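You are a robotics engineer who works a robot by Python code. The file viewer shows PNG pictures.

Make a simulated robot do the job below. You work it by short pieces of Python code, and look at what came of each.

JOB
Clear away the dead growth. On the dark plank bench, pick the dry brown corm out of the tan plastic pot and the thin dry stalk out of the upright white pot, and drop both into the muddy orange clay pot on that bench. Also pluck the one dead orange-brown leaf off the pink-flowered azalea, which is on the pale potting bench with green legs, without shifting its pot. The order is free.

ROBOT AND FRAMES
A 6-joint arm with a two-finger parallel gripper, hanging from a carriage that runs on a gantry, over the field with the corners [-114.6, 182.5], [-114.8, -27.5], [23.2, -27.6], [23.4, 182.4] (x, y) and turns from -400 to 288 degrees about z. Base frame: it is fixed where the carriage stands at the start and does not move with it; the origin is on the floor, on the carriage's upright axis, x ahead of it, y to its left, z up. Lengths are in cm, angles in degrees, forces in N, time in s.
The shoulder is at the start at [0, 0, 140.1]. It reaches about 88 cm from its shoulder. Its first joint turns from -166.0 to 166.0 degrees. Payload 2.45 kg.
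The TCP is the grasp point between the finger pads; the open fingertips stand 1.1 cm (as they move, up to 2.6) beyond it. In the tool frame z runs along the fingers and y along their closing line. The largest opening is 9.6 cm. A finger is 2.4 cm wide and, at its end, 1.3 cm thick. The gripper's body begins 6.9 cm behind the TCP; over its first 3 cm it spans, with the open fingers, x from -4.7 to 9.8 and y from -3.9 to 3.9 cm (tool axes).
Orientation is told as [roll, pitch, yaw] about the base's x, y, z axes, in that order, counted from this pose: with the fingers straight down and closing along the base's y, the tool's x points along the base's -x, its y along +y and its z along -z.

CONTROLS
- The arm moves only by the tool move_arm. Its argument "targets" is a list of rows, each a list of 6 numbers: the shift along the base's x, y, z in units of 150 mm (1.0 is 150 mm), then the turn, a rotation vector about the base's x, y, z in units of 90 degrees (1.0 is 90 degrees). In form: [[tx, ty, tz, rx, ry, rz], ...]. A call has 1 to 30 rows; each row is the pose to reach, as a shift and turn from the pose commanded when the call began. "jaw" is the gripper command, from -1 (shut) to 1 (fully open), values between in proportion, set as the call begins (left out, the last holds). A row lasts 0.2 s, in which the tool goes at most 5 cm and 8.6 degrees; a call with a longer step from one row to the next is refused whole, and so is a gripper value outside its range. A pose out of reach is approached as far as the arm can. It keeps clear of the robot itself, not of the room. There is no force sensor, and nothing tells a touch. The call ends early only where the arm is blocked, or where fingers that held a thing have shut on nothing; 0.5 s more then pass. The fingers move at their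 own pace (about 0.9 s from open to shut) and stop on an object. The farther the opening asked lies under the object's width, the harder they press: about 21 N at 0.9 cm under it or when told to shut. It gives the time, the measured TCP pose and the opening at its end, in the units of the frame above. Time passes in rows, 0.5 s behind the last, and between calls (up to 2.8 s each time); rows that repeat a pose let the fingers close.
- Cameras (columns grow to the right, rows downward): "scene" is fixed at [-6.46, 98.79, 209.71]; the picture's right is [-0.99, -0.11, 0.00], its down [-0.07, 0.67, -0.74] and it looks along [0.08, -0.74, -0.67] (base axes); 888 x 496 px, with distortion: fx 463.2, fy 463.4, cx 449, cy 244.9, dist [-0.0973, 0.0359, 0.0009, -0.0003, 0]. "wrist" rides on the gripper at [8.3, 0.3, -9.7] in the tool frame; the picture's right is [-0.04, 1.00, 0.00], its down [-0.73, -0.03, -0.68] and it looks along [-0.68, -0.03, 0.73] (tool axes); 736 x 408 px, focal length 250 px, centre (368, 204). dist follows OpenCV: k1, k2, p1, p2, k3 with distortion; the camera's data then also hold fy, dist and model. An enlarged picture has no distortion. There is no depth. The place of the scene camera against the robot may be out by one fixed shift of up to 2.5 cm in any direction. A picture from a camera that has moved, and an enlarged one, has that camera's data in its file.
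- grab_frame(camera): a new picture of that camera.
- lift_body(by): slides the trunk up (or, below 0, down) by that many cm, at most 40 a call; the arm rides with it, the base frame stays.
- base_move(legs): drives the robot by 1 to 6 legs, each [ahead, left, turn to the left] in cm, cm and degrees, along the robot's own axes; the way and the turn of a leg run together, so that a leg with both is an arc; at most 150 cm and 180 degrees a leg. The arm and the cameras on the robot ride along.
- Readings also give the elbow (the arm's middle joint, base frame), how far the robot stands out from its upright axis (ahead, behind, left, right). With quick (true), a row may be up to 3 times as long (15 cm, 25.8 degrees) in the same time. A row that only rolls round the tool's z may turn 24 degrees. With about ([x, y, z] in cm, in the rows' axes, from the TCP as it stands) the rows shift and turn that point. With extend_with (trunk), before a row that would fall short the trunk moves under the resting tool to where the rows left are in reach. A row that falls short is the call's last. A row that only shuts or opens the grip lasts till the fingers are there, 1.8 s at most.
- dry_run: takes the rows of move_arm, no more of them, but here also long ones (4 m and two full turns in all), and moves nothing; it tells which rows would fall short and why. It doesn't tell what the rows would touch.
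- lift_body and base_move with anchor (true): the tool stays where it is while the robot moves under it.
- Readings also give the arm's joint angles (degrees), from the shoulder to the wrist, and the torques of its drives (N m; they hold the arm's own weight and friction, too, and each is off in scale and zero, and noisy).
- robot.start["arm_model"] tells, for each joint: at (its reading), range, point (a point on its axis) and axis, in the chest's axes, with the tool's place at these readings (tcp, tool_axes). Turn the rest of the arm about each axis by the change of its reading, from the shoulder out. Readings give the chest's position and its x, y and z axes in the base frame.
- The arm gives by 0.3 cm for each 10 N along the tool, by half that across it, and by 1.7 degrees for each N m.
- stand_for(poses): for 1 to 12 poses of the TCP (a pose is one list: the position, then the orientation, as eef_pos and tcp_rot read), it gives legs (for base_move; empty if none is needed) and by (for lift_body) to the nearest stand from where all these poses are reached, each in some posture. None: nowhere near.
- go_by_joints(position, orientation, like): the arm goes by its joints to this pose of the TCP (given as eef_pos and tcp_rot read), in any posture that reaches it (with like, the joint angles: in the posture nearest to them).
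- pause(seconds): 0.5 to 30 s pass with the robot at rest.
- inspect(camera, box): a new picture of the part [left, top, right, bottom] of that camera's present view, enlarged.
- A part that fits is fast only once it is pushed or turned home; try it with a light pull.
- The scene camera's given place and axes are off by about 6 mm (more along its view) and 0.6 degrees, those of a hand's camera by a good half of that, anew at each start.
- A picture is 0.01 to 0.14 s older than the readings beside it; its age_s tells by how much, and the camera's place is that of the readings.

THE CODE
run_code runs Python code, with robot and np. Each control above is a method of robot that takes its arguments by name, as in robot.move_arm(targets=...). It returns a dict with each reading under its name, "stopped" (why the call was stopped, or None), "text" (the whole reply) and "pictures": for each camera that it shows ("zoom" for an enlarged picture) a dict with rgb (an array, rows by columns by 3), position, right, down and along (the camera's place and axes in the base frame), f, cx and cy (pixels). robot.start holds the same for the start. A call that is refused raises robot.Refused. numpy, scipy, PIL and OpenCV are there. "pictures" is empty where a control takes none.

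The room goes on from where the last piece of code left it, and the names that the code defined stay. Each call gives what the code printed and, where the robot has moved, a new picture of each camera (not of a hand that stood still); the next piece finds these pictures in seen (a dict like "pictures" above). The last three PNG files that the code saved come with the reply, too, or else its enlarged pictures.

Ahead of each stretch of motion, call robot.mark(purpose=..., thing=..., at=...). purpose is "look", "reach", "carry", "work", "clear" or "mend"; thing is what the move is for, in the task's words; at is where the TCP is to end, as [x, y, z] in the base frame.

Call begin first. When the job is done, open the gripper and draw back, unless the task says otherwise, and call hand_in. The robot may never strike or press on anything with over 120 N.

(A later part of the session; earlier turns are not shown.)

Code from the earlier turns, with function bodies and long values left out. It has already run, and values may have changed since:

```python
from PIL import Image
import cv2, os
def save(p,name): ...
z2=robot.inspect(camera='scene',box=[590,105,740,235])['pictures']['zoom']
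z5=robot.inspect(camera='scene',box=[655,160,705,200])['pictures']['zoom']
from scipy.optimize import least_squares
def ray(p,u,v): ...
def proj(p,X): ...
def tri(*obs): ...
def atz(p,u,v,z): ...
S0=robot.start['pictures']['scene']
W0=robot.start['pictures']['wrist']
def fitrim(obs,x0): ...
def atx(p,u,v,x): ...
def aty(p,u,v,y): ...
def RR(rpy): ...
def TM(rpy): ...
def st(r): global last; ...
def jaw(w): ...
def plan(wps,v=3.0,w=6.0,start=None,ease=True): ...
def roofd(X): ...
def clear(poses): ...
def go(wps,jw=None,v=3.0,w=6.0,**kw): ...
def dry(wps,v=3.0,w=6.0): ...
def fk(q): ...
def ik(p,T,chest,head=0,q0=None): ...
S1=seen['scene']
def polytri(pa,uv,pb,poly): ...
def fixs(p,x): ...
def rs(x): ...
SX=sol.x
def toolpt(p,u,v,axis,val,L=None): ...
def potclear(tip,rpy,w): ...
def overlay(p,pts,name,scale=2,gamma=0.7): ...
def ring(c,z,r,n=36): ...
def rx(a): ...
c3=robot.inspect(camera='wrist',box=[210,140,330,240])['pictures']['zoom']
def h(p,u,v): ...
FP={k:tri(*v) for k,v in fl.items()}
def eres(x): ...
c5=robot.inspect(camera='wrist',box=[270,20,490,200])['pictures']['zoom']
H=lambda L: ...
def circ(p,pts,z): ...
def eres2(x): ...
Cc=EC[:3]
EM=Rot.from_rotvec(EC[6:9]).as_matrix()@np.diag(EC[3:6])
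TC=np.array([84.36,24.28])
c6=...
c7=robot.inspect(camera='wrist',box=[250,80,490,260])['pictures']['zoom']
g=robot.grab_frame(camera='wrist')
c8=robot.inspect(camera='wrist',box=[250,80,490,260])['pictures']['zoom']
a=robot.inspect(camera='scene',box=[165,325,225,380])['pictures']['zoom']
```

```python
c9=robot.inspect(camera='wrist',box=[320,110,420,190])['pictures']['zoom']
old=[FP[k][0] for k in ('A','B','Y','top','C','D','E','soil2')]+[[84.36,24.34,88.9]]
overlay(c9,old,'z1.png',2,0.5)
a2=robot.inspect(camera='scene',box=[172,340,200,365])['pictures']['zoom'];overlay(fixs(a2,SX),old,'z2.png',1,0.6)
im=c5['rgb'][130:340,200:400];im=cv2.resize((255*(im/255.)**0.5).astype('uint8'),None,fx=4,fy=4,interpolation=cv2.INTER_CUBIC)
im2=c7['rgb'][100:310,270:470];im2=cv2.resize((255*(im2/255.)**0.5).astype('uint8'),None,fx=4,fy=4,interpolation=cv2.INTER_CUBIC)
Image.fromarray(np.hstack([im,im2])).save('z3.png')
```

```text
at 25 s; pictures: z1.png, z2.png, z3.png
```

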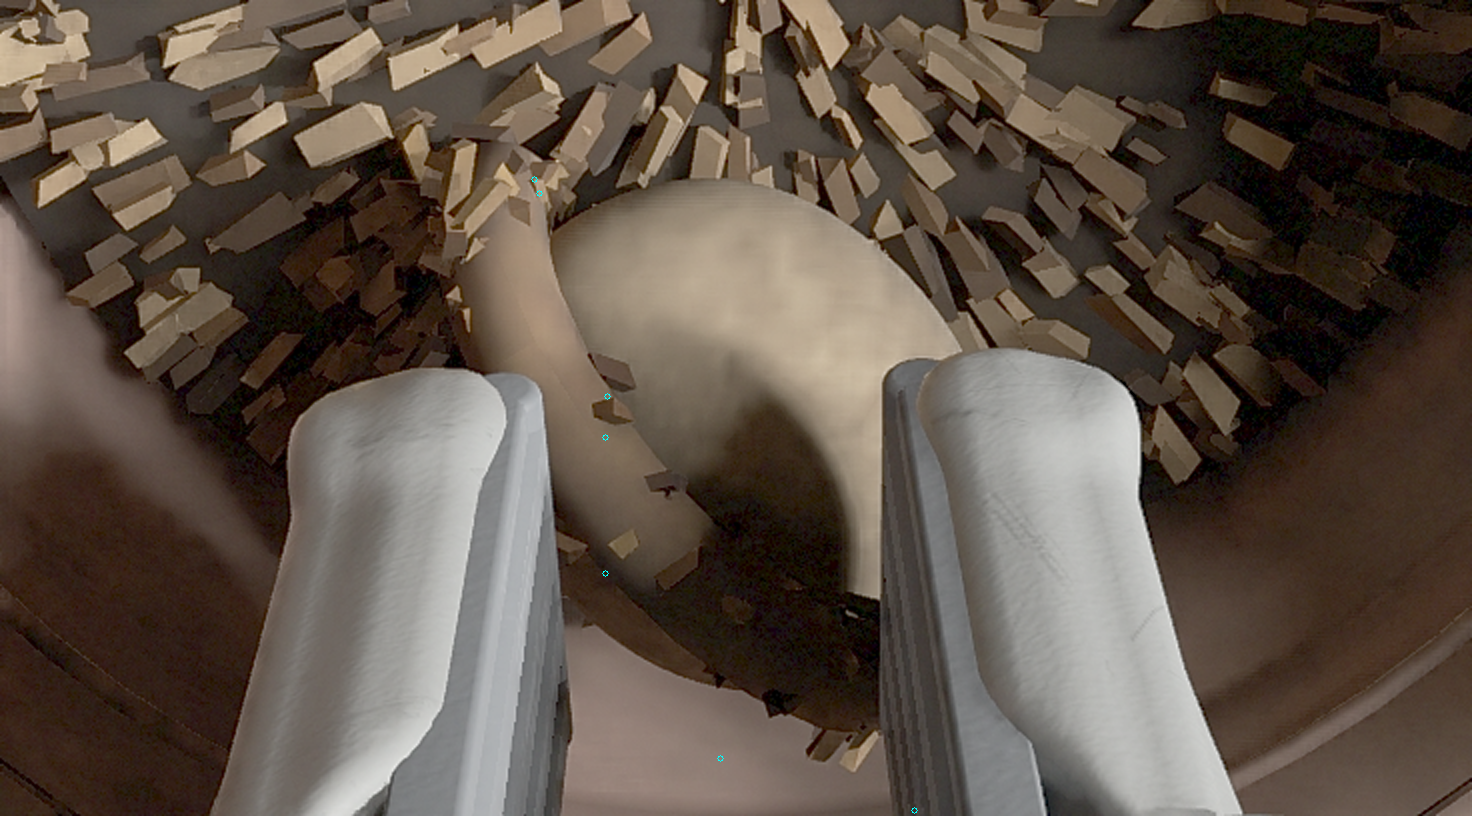

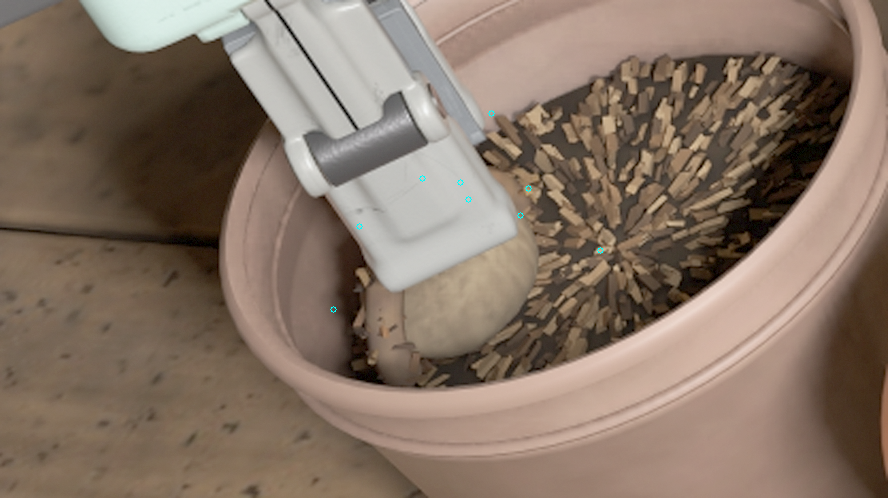

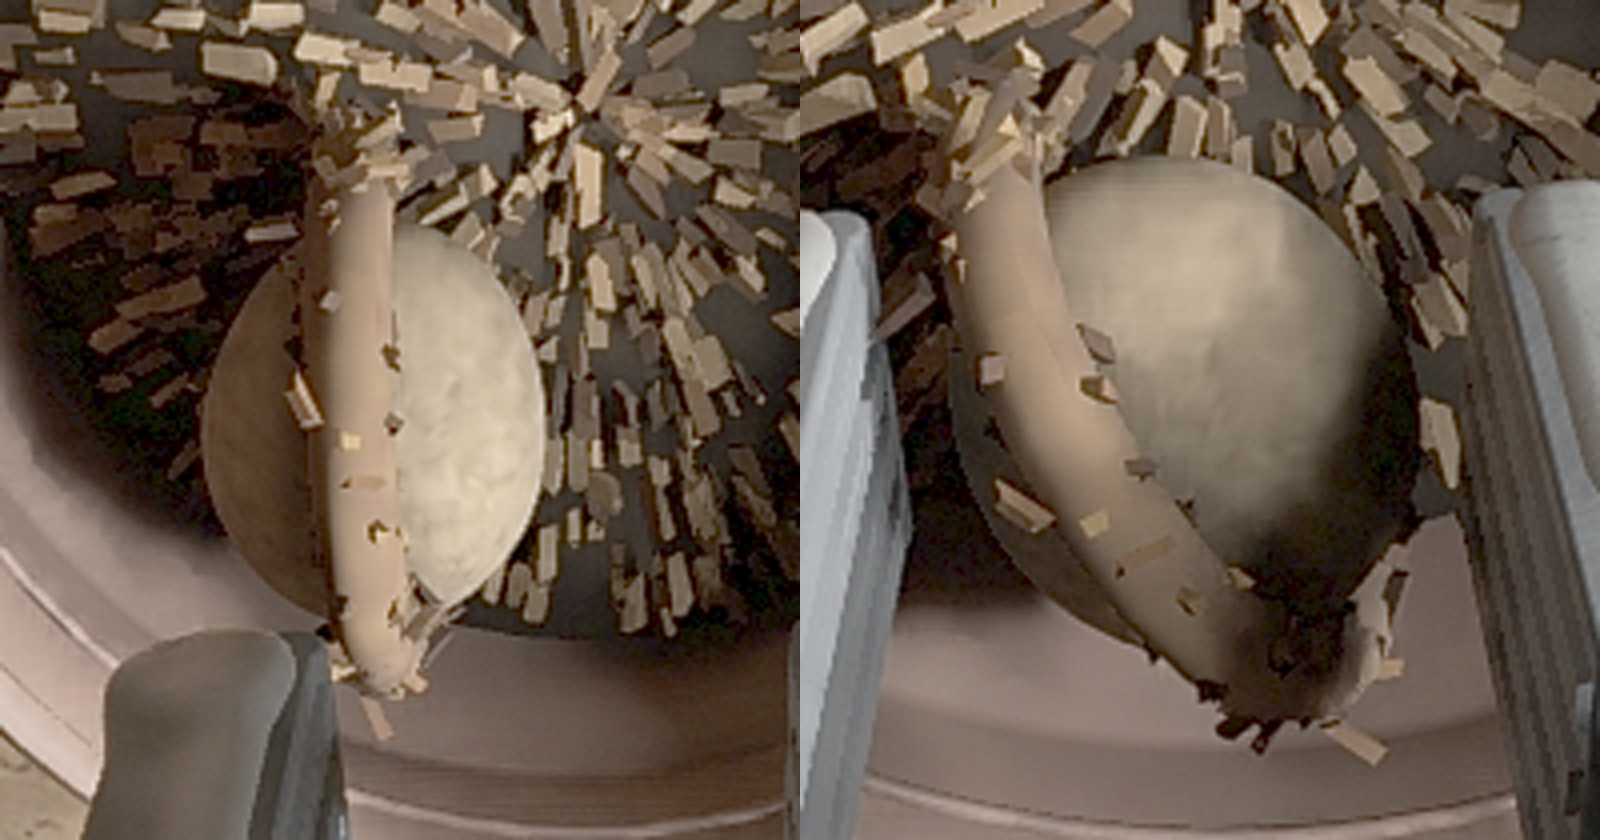

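```python
for z in (90.0,90.4,90.8):
    print('inner step',z,circ(c5,H([(325,280),(345,420),(410,545),(700,655),(930,555),(350,130)]),z),circ(c8,H([(272,60),(300,220),(370,340),(740,493),(1050,375)]),z),circ(c3,H([(385,260),(420,380),(520,490),(640,565),(730,592)]),z))
for z in (88.4,88.8):
    print('soil',z,[round(float(np.hypot(*(atz(c5,u,v,z)[:2]-TC))),2) for u,v in H([(380,250),(400,400),(440,490),(500,530),(640,575),(700,578),(900,510),(1022,230),(410,90)])])
# new corm centre
sl=[(c9,[(560,228),(630,192),(720,180),(800,197),(880,250),(955,340),(640,630),(700,675)]),(fixs(a2,SX),[(2*u,2*v) for u,v in [(533,235),(537,262),(525,305),(495,338),(450,357),(425,354)]])]
A_=np.linalg.inv(EM)
def e3(c):
    r=[]
    for p,pts in sl:
        for u,v in pts:
            o,d=ray(p,u/2,v/2);o=A_@(o-c);d=A_@d;d/=np.linalg.norm(d);r.append(np.linalg.norm(np.cross(o,d))-1)
    return r
s=least_squares(e3,Cc);print(s.x,s.fun)
print('rim now',circ(c8,H([(165,50),(200,250),(290,410),(420,520),(740,614),(1100,495),(1250,325),(1332,50)]),92.5))
print('E',tri(h(c9,858,748),(fixs(a2,SX),362,276)))
```

```text
inner step 90.0 (array([84.66, 24.61,  5.7 ]), np.float64(0.1377067255473987)) (array([84.38, 24.19,  5.8 ]), np.float64(0.12606976718999974)) (array([84.85, 24.03,  5.48]), np.float64(0.07634869886276263))
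inner step 90.4 (array([84.61, 24.46,  5.58]), np.float64(0.13476585376274475)) (array([84.25, 24.08,  5.64]), np.float64(0.12254086831395483)) (array([84.39, 24.02,  5.38]), np.float64(0.07495737964943228))
inner step 90.8 (array([84.57, 24.32,  5.46]), np.float64(0.13182498100538975)) (array([84.12, 23.97,  5.48]), np.float64(0.11901204711972913)) (array([83.94, 24.01,  5.28]), np.float64(0.07356605786921655))
soil 88.4 [5.19, 5.44, 5.78, 5.54, 5.23, 5.22, 5.54, 5.58, 5.28]
soil 88.8 [5.11, 5.3, 5.59, 5.34, 5.0, 4.99, 5.35, 5.5, 5.26]
[86.37 25.98 89.96] [ 0.02 -0.02 -0.04 -0.04 -0.04  0.01 -0.08 -0.01 -0.03 -0.02  0.04  0.05
 -0.   -0.1 ]
rim now (array([84.15, 24.19,  6.14]), np.float64(0.05530269689189371))
E (array([86.73, 27.21, 91.81]), [0.01, 0.01])
at 25 s; pictures: none, as the robot has not moved
```

```python
yw=79;T=TM([0,0,yw]);C2=np.array([86.42,25.95,90.0])
G2=C2+T[:,0]*0.55+T[:,1]*0.15;print(G2)
robot.mark(purpose='mend',thing='dry brown corm in the tan pot',at=[G2[0],G2[1],92.0])
r=go([([G2[0],G2[1],94.5],[0,0,66]),([G2[0],G2[1],93.6],[0,0,yw])],jw=3.6,v=1.2,w=7)
c10=robot.inspect(camera='wrist',box=[270,90,470,230])['pictures']['zoom'];overlay(c10,[C2]+ring(TC,92.5,6.25),'z1.png',2,0.55)
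```

```text
[86.17 25.44 90.  ]
t 27.0 stopped None pos [86.13, 25.44, 93.56] rot [0.3, 0.4, 79.0] w 3.64 
 q [-7.9, 63.8, 0.0, 37.1, -0.2, -101.0, -71.1] tau [-1.38, 22.17, 0.87, 8.04, -0.01, -0.08, 0.41] base [22.86, 16.91, -0.2] chest [22.94, 16.73, 125.98] elbow [55.86, 21.38, 113.54]
at 27 s; pictures: scene, wrist, z1.png
```

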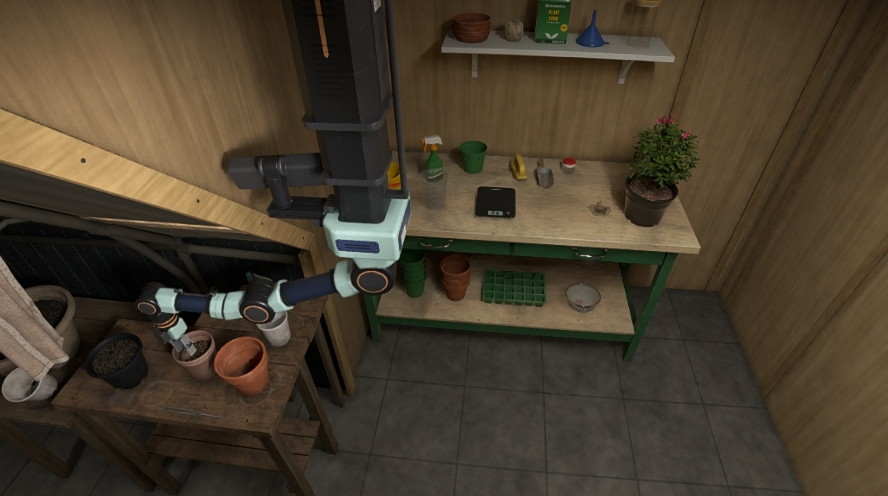

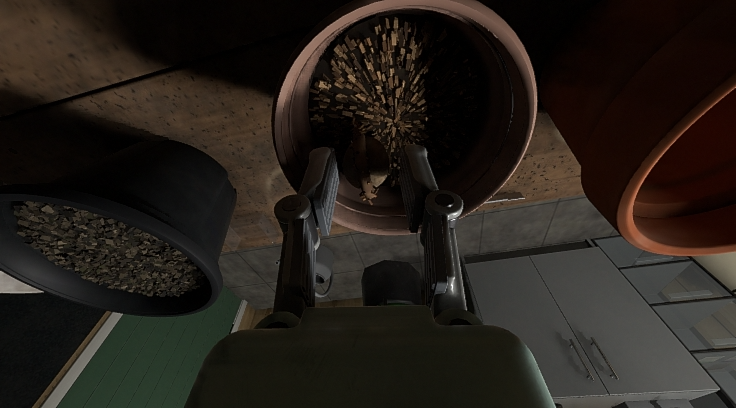

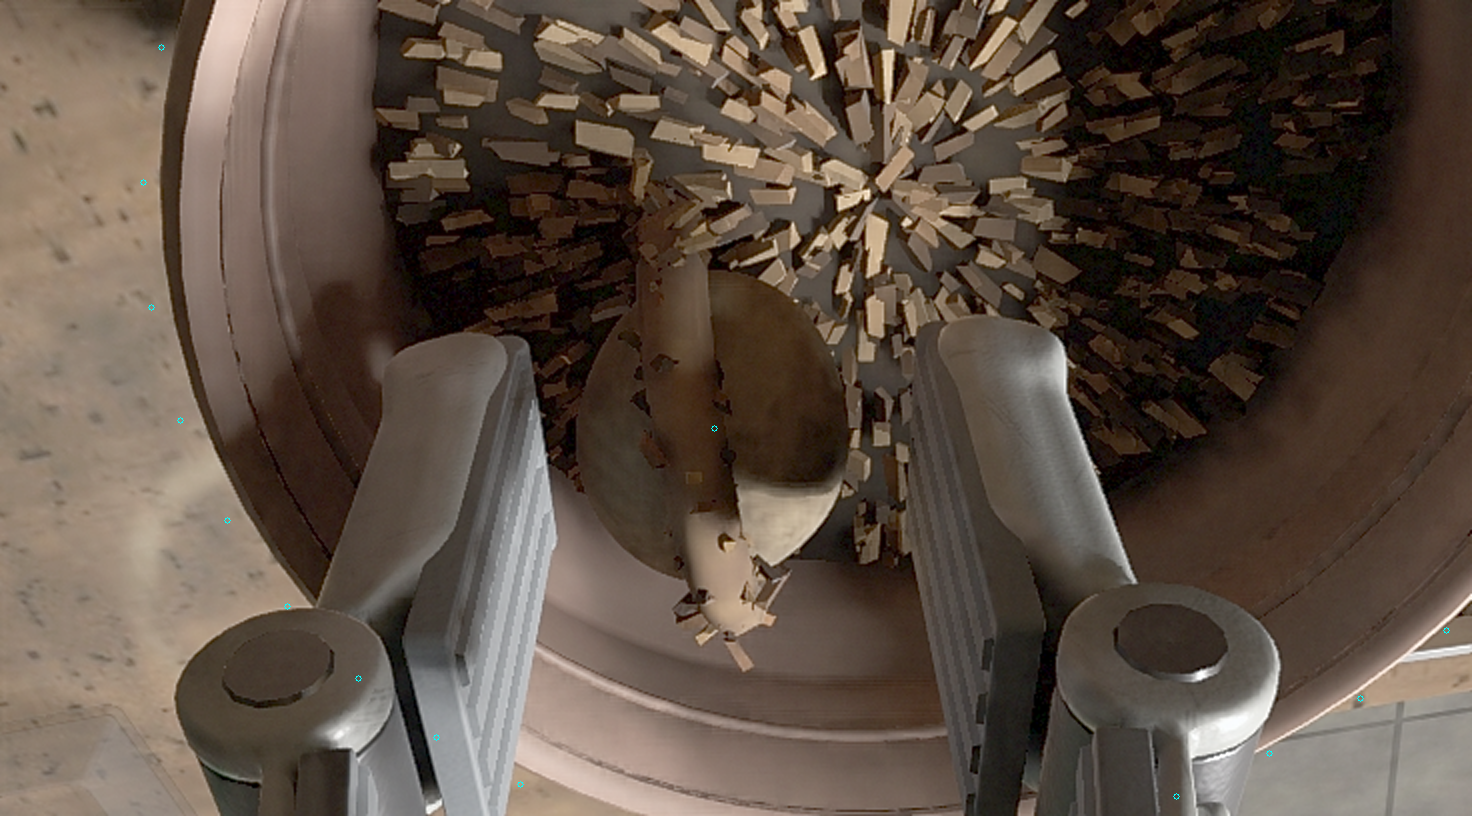

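```python
r=go([([86.13,25.42,92.05],[0.3,0.4,81])],v=0.5)
c11=robot.inspect(camera='wrist',box=[270,90,470,230])['pictures']['zoom'];overlay(c11,[C2]+ring(TC,92.5,6.25),'z1.png',2,0.55)
```

```text
t 28.1 stopped None pos [86.26, 25.35, 92.65] rot [-0.1, 0.1, 80.8] w 3.84 
 q [-7.8, 63.7, 0.0, 35.2, -0.1, -98.9, -73.1] tau [-1.07, 15.9, 1.01, 4.39, -0.07, 0.22, 0.38] base [22.86, 16.91, -0.2] chest [22.99, 16.75, 126.01] elbow [55.9, 21.07, 113.48]
at 28 s; pictures: scene, wrist, z1.png
```

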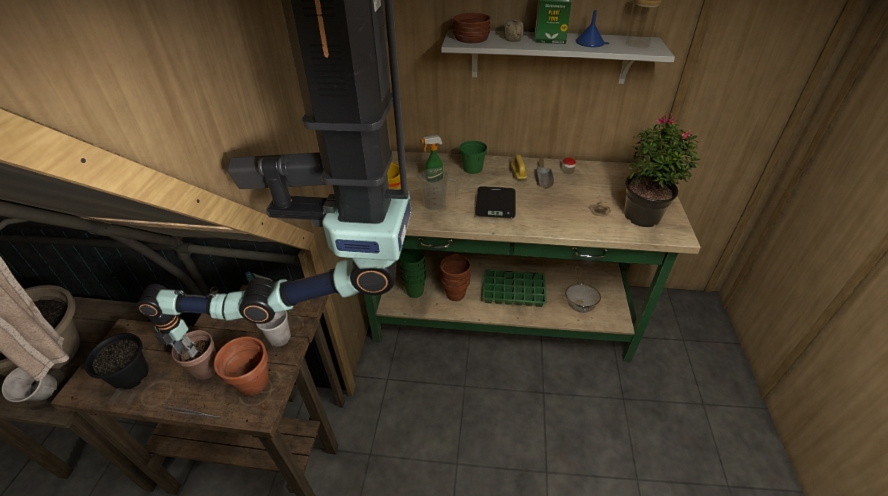

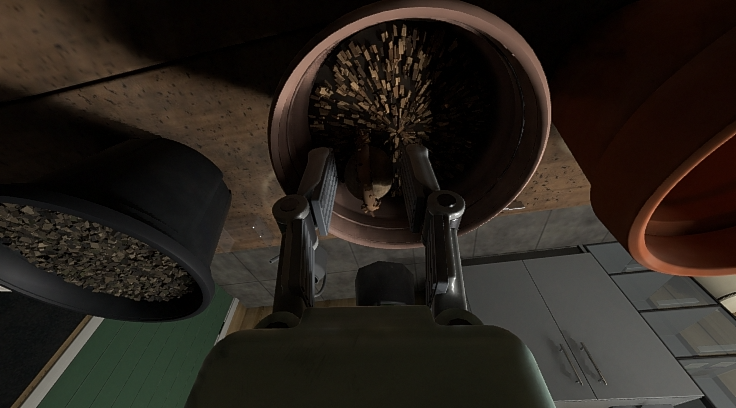

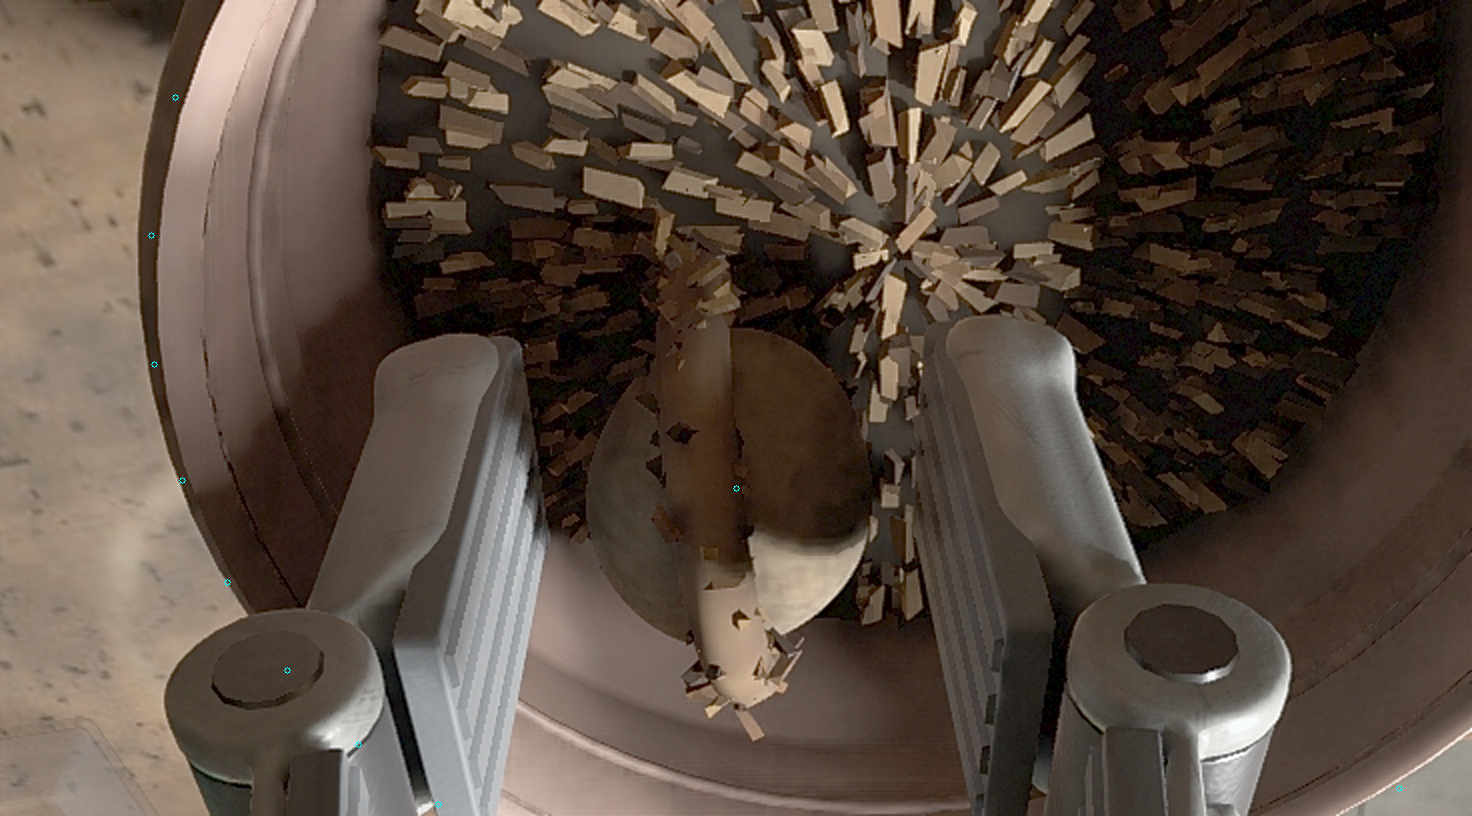

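```python
C3=np.array([86.42,25.95,90.0]);yw=41;T=TM([0,0,yw]);G3=C3+T[:,0]*0.5;print(G3)
rows,poses=plan([([85.95,25.5,93.5],[0,0,68]),([G3[0],G3[1],93.2],[0,0,yw]),([G3[0],G3[1],91.55],[0,0,yw])],v=0.8,w=7.5,start=([86.13,25.42,92.05],[0.3,0.4,81]))
d=robot.dry_run(targets=rows)['text'];print(len(rows),d)
robot.mark(purpose='mend',thing='dry brown corm in the tan pot',at=[G3[0],G3[1],91.55])
r=st(robot.move_arm(targets=rows,jaw=jaw(4.9)))
c12=robot.inspect(camera='wrist',box=[250,80,490,260])['pictures']['zoom'];overlay(c12,[C2]+ring(TC,92.5,6.25),'z1.png',2,0.55)
a=robot.inspect(camera='scene',box=[165,325,225,380])['pictures']['zoom'];overlay(a,[],'z2.png',1)
```

```text
[86.04 25.62 90.  ]
11 every row is in reach
t 30.8 stopped None pos [86.21, 25.68, 91.66] rot [-0.5, -0.1, 41.0] w 4.89 
 q [-8.0, 62.6, 0.0, 35.9, -0.3, -98.2, -33.1] tau [-1.41, 22.56, 0.85, 7.93, 0.02, -0.19, 0.4] base [22.86, 16.91, -0.2] chest [22.95, 16.74, 125.98] elbow [55.56, 21.29, 112.69]
at 31 s; pictures: scene, wrist, z1.png, z2.png
```

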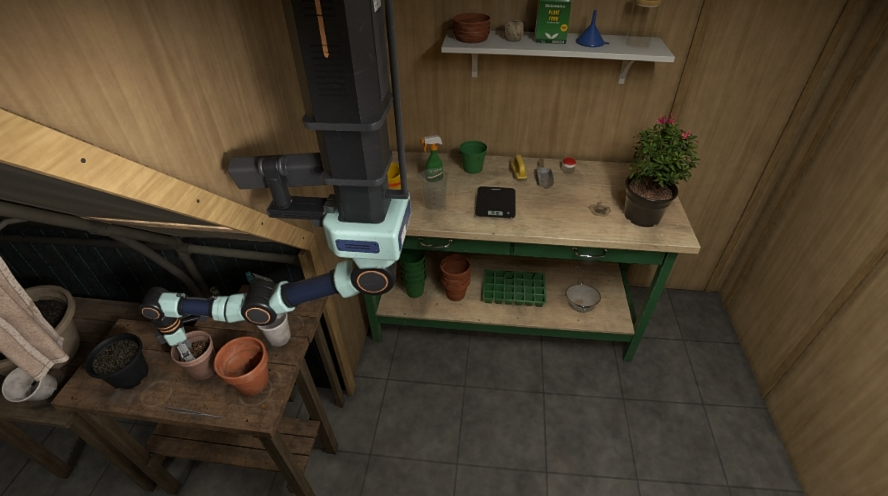

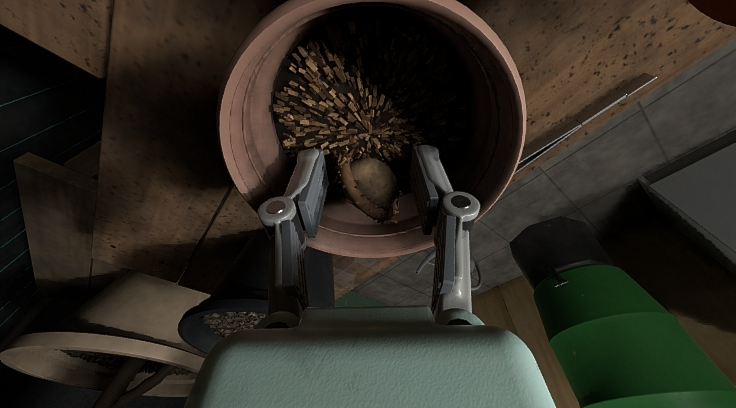

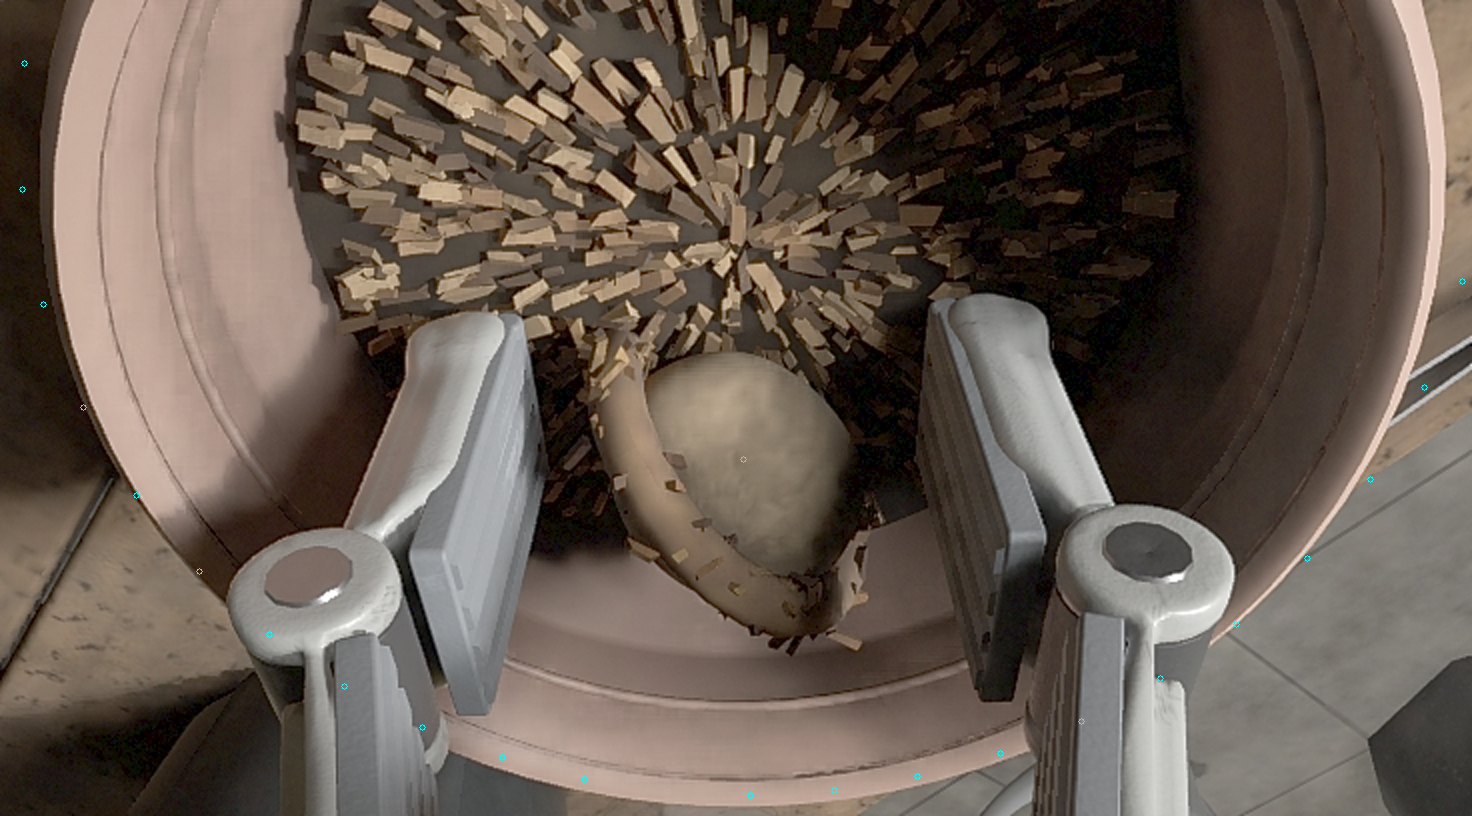

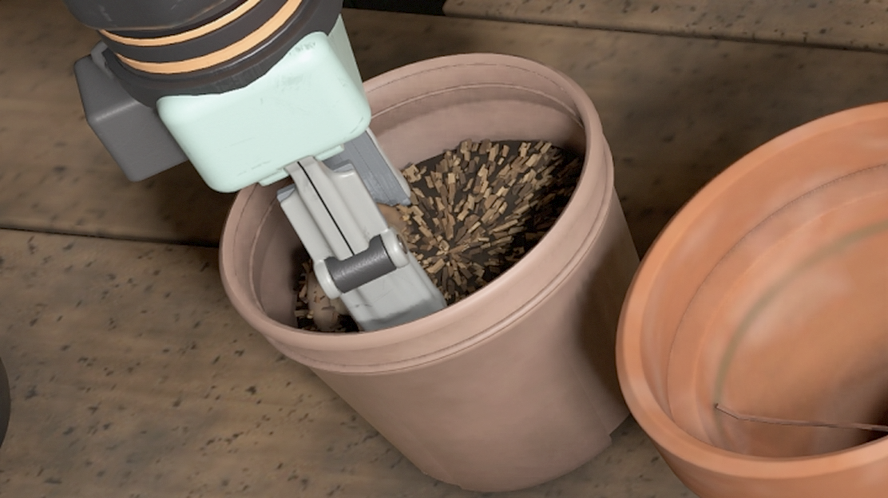

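```python
r=st(robot.move_arm(targets=[[0]*6],jaw=-1))
c13=robot.inspect(camera='wrist',box=[250,80,490,260])['pictures']['zoom'];overlay(c13,[],'z1.png',1,0.55)
robot.mark(purpose='carry',thing='dry brown corm to the orange clay pot',at=[66.3,27,94])
r=st(robot.move_arm(targets=[[-z*0.1/15,0,z/15,0,0,0] for z in (0.3,0.8,1.6,2.6)]))
c14=robot.inspect(camera='wrist',box=[250,80,490,260])['pictures']['zoom'];overlay(c14,[],'z2.png',1,0.55)
a=robot.inspect(camera='scene',box=[165,325,225,380])['pictures']['zoom'];overlay(a,[],'z3.png',1)
```

```text
t 31.5 stopped None pos [86.21, 25.68, 91.67] rot [-0.5, -0.1, 41.0] w 4.05 
 q [-8.0, 62.6, 0.0, 35.9, -0.3, -98.2, -33.1] tau [-1.51, 22.62, 0.87, 7.67, 0.07, -0.11, 0.4] base [22.86, 16.9, -0.2] chest [22.94, 16.73, 125.98] elbow [55.56, 21.29, 112.69]
t 32.7 stopped None pos [85.57, 25.66, 94.11] rot [-0.5, -0.1, 41.0] w 4.05 
 q [-8.1, 61.9, 0.0, 42.0, -0.3, -103.6, -33.0] tau [-1.36, 22.89, 0.81, 7.62, 0.03, -0.08, 0.4] base [22.86, 16.91, -0.2] chest [22.94, 16.73, 125.98] elbow [55.35, 21.4, 112.45]
at 33 s; pictures: scene, wrist, z1.png, z2.png, z3.png
```

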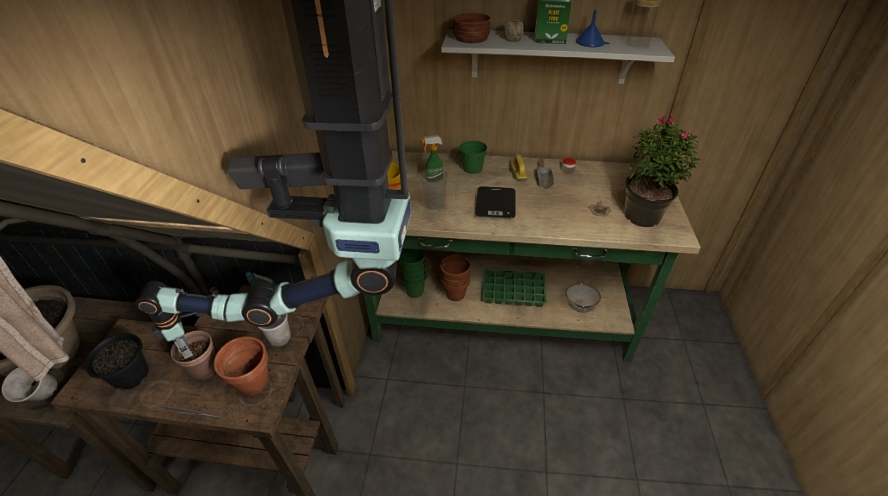

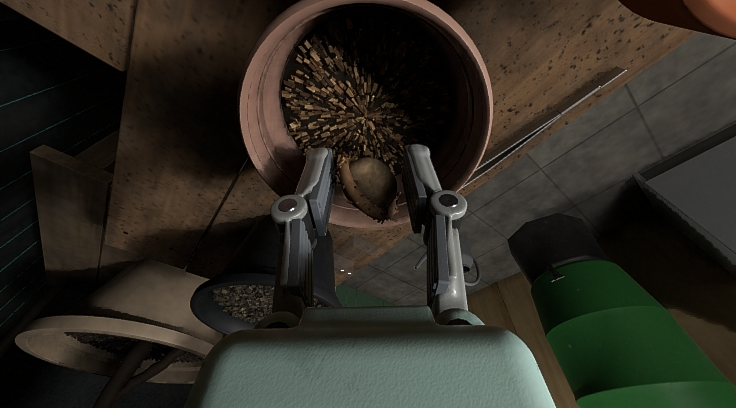

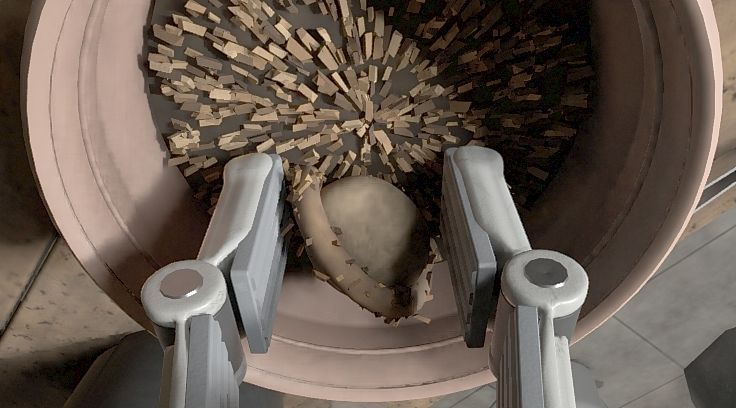

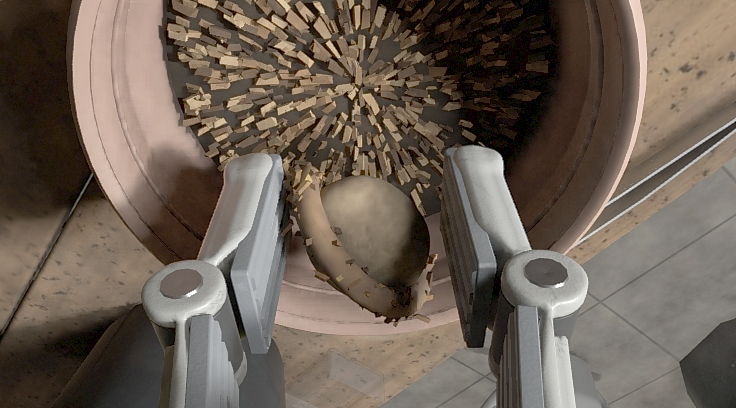

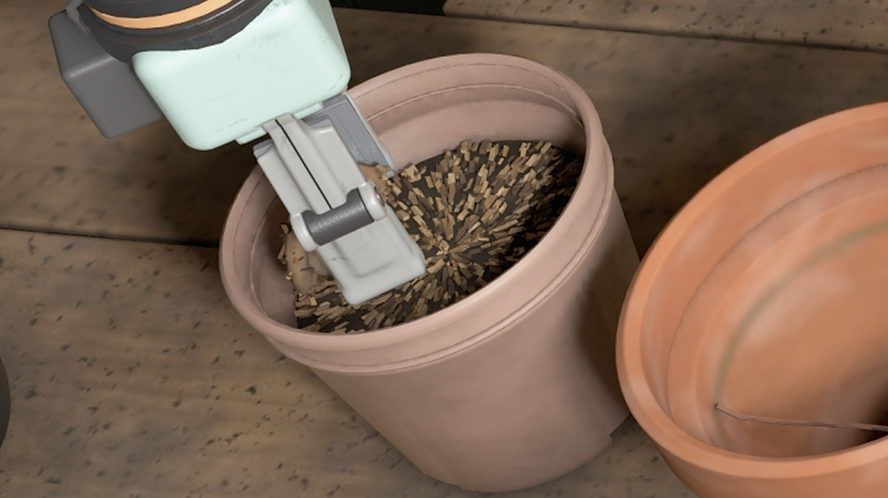

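```python
r=go([([84.4,25.8,99.8],[0,0,41])],v=2.2)
if not r['stopped'] and r['eef_pos'][2]>99.3:
    p=np.array(r['eef_pos'])
    r=st(robot.base_move(legs=[[65.8-p[0],26.7-p[1],0]]))
```

```text
t 33.8 stopped None pos [84.59, 25.68, 99.81] rot [0.1, -0.1, 41.0] w 4.05 
 q [-8.2, 62.6, 0.0, 51.6, 0.2, -114.1, -32.8] tau [-1.6, 22.61, 0.79, 7.14, 0.07, -0.12, 0.42] base [22.86, 16.91, -0.2] chest [22.95, 16.74, 125.98] elbow [55.66, 21.59, 112.92]
t 35.5 stopped None pos [65.91, 26.91, 99.88] rot [0.1, -0.2, 41.2] w 4.05 
 q [-8.1, 62.6, 0.0, 51.5, 0.2, -114.1, -32.8] tau [-1.6, 22.27, 0.82, 7.75, 0.05, -0.12, 0.41] base [4.3, 17.4, 0.0] chest [4.3, 17.7, 125.92] elbow [37.0, 22.48, 113.08]
at 36 s; pictures: scene, wrist
```

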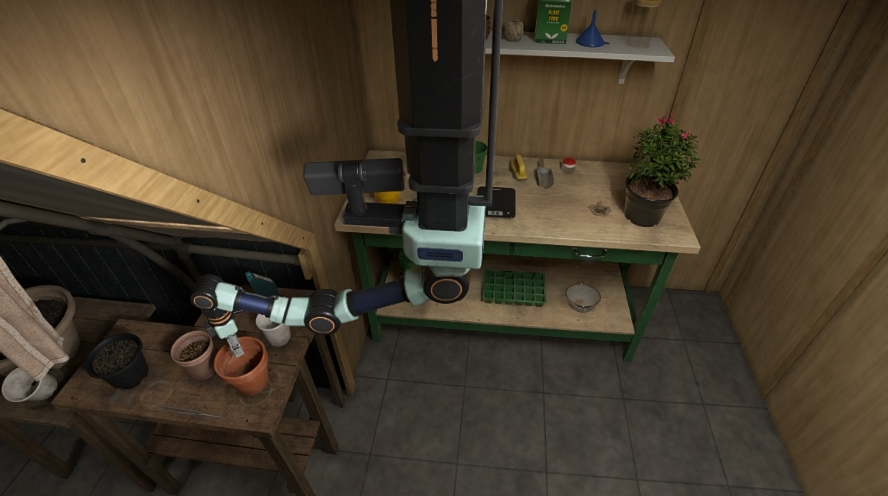

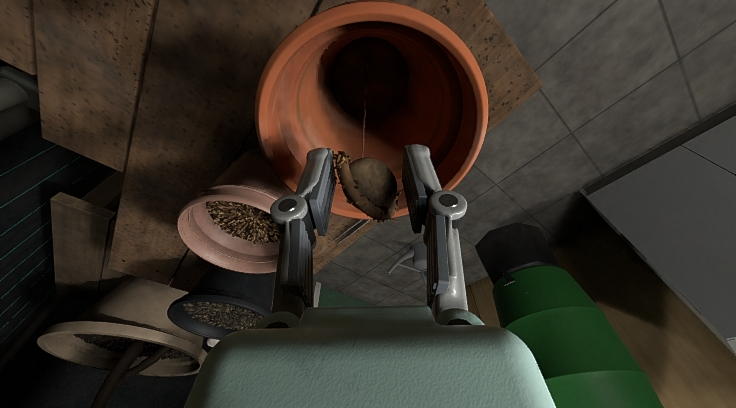

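```python
robot.mark(purpose='carry',thing='dry brown corm to the orange clay pot',at=[65.7,26.8,91.8])
r=go([([65.7,26.8,91.8],[0,0,41])],v=2.5)
robot.mark(purpose='clear',thing='dry brown corm',at=[65.7,26.8,91.8])
r=st(robot.move_arm(targets=[[0]*6],jaw=jaw(5.3)))
c15=robot.inspect(camera='wrist',box=[230,0,510,230])['pictures']['zoom'];overlay(c15,[],'z1.png',2,0.5)
```

```text
t 37.1 stopped None pos [65.63, 26.8, 91.82] rot [0.1, -0.2, 41.2] w 4.05 
 q [-8.1, 56.9, 0.0, 47.6, 0.2, -104.5, -32.9] tau [-1.55, 22.32, 0.75, 7.37, 0.01, -0.2, 0.4] base [4.25, 17.4, 0.0] chest [4.25, 17.7, 125.92] elbow [35.46, 22.64, 109.77]
t 37.6 stopped None pos [65.62, 26.8, 91.82] rot [0.1, -0.2, 41.2] w 5.32 
 q [-8.1, 56.9, 0.0, 47.6, 0.2, -104.5, -32.9] tau [-1.45, 21.75, 0.78, 7.66, 0.04, -0.13, 0.4] base [4.25, 17.4, 0.0] chest [4.25, 17.7, 125.92] elbow [35.46, 22.64, 109.77]
at 38 s; pictures: scene, wrist, z1.png
```

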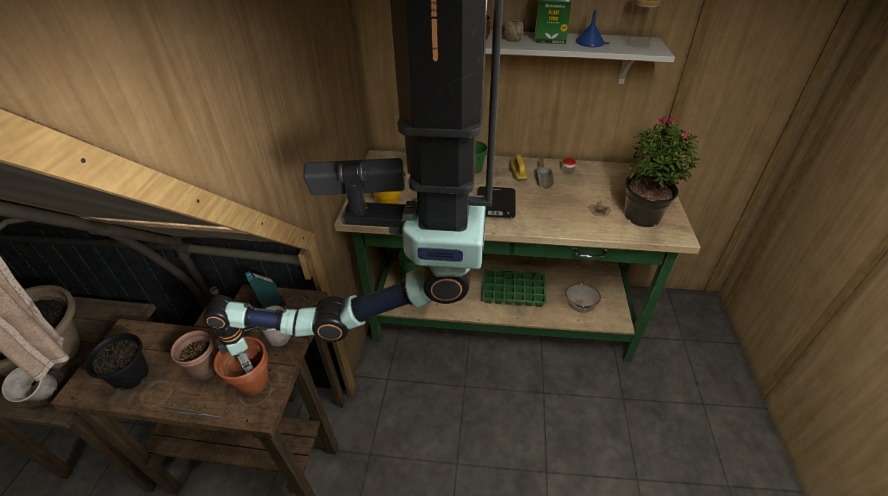

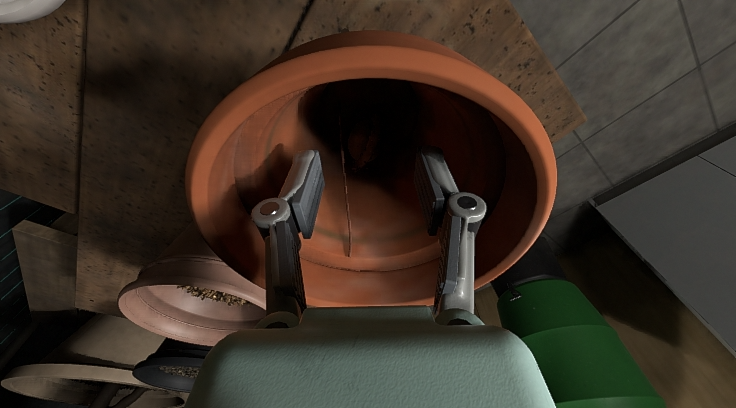

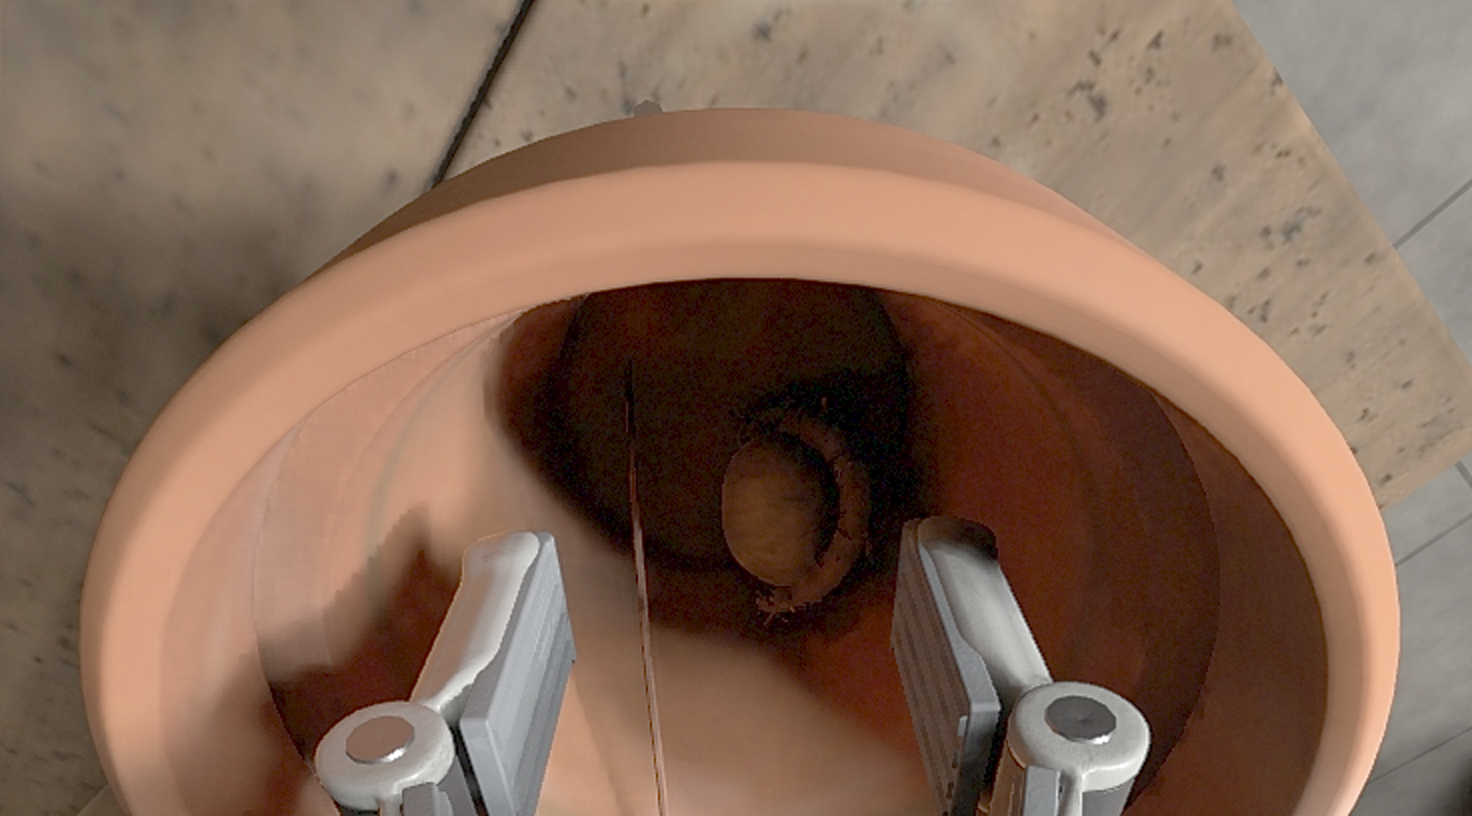

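```python
print('bench corner',tri((fixs(S1,SX),335,227),(W0,79,183)),tri((fixs(S1,SX),336,232),(W0,102,166)))
Z2=fixs(z2,SX);Z5=fixs(z5,SX)
rim=[(284,305),(290,283),(300,335),(340,360),(400,374),(450,371),(478,352),(487,328),(478,308)]
bot=[(278,420),(288,438),(310,456),(345,466),(380,467),(408,458),(418,445)]
for z in (86,88,90): print(z,circ(Z2,bot,z),atz(fixs(S0,SX),699,246,z))
for z in (101,103,105,107): print(z,circ(Z2,rim,z))
for z in (104,106,108,110,112): print(z,atz(Z5,408,228,z),atz(Z5,415,272,z),atz(Z5,451,312,z))
a=robot.inspect(camera='scene',box=[660,170,696,194])['pictures']['zoom'];AZ=fixs(a,SX);overlay(a,[],'z1.png',2,0.7)
a=robot.inspect(camera='scene',box=[625,115,705,165])['pictures']['zoom'];overlay(a,[],'z2.png',2,0.7)
a=robot.inspect(camera='scene',box=[615,150,680,200])['pictures']['zoom'];overlay(a,[],'z3.png',2,0.7)
```

```text
bench corner (array([ 54.97, -35.91,  93.57]), [0.21, 0.21]) (array([ 54.7 , -35.31,  91.56]), [0.25, 0.25])
86 (array([13204.17, 74433.87, 75668.79]), np.float64(3.611622693410027)) [-91.22 -48.22  86.  ]
88 (array([13906.36, 78345.56, 79640.27]), np.float64(3.5527108342648717)) [-89.83 -45.85  88.  ]
90 (array([13209.74, 74445.26, 75675.52]), np.float64(3.4944105266040424)) [-88.44 -43.47  90.  ]
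101 (array([ 23411.62, 222394.57, 223693.73]), np.float64(8.293112519953866))
103 (array([ 11567.46, 110160.33, 110833.17]), np.float64(8.14006806476391))
105 (array([ 11771.22, 112134.79, 112815.01]), np.float64(7.987646159730502))
107 (array([ 15945.25, 151626.22, 152523.33]), np.float64(7.8346119045163505))
104 [-82.23 -69.67 104.  ] [-81.76 -66.95 104.  ] [-82.33 -64.62 104.  ]
106 [-80.77 -66.48 106.  ] [-80.32 -63.81 106.  ] [-80.87 -61.53 106.  ]
108 [-79.32 -63.3  108.  ] [-78.87 -60.67 108.  ] [-79.41 -58.44 108.  ]
110 [-77.87 -60.11 110.  ] [-77.42 -57.54 110.  ] [-77.96 -55.34 110.  ]
112 [-76.41 -56.92 112.  ] [-75.98 -54.4  112.  ] [-76.5  -52.25 112.  ]
at 38 s; pictures: z1.png, z2.png, z3.png
```

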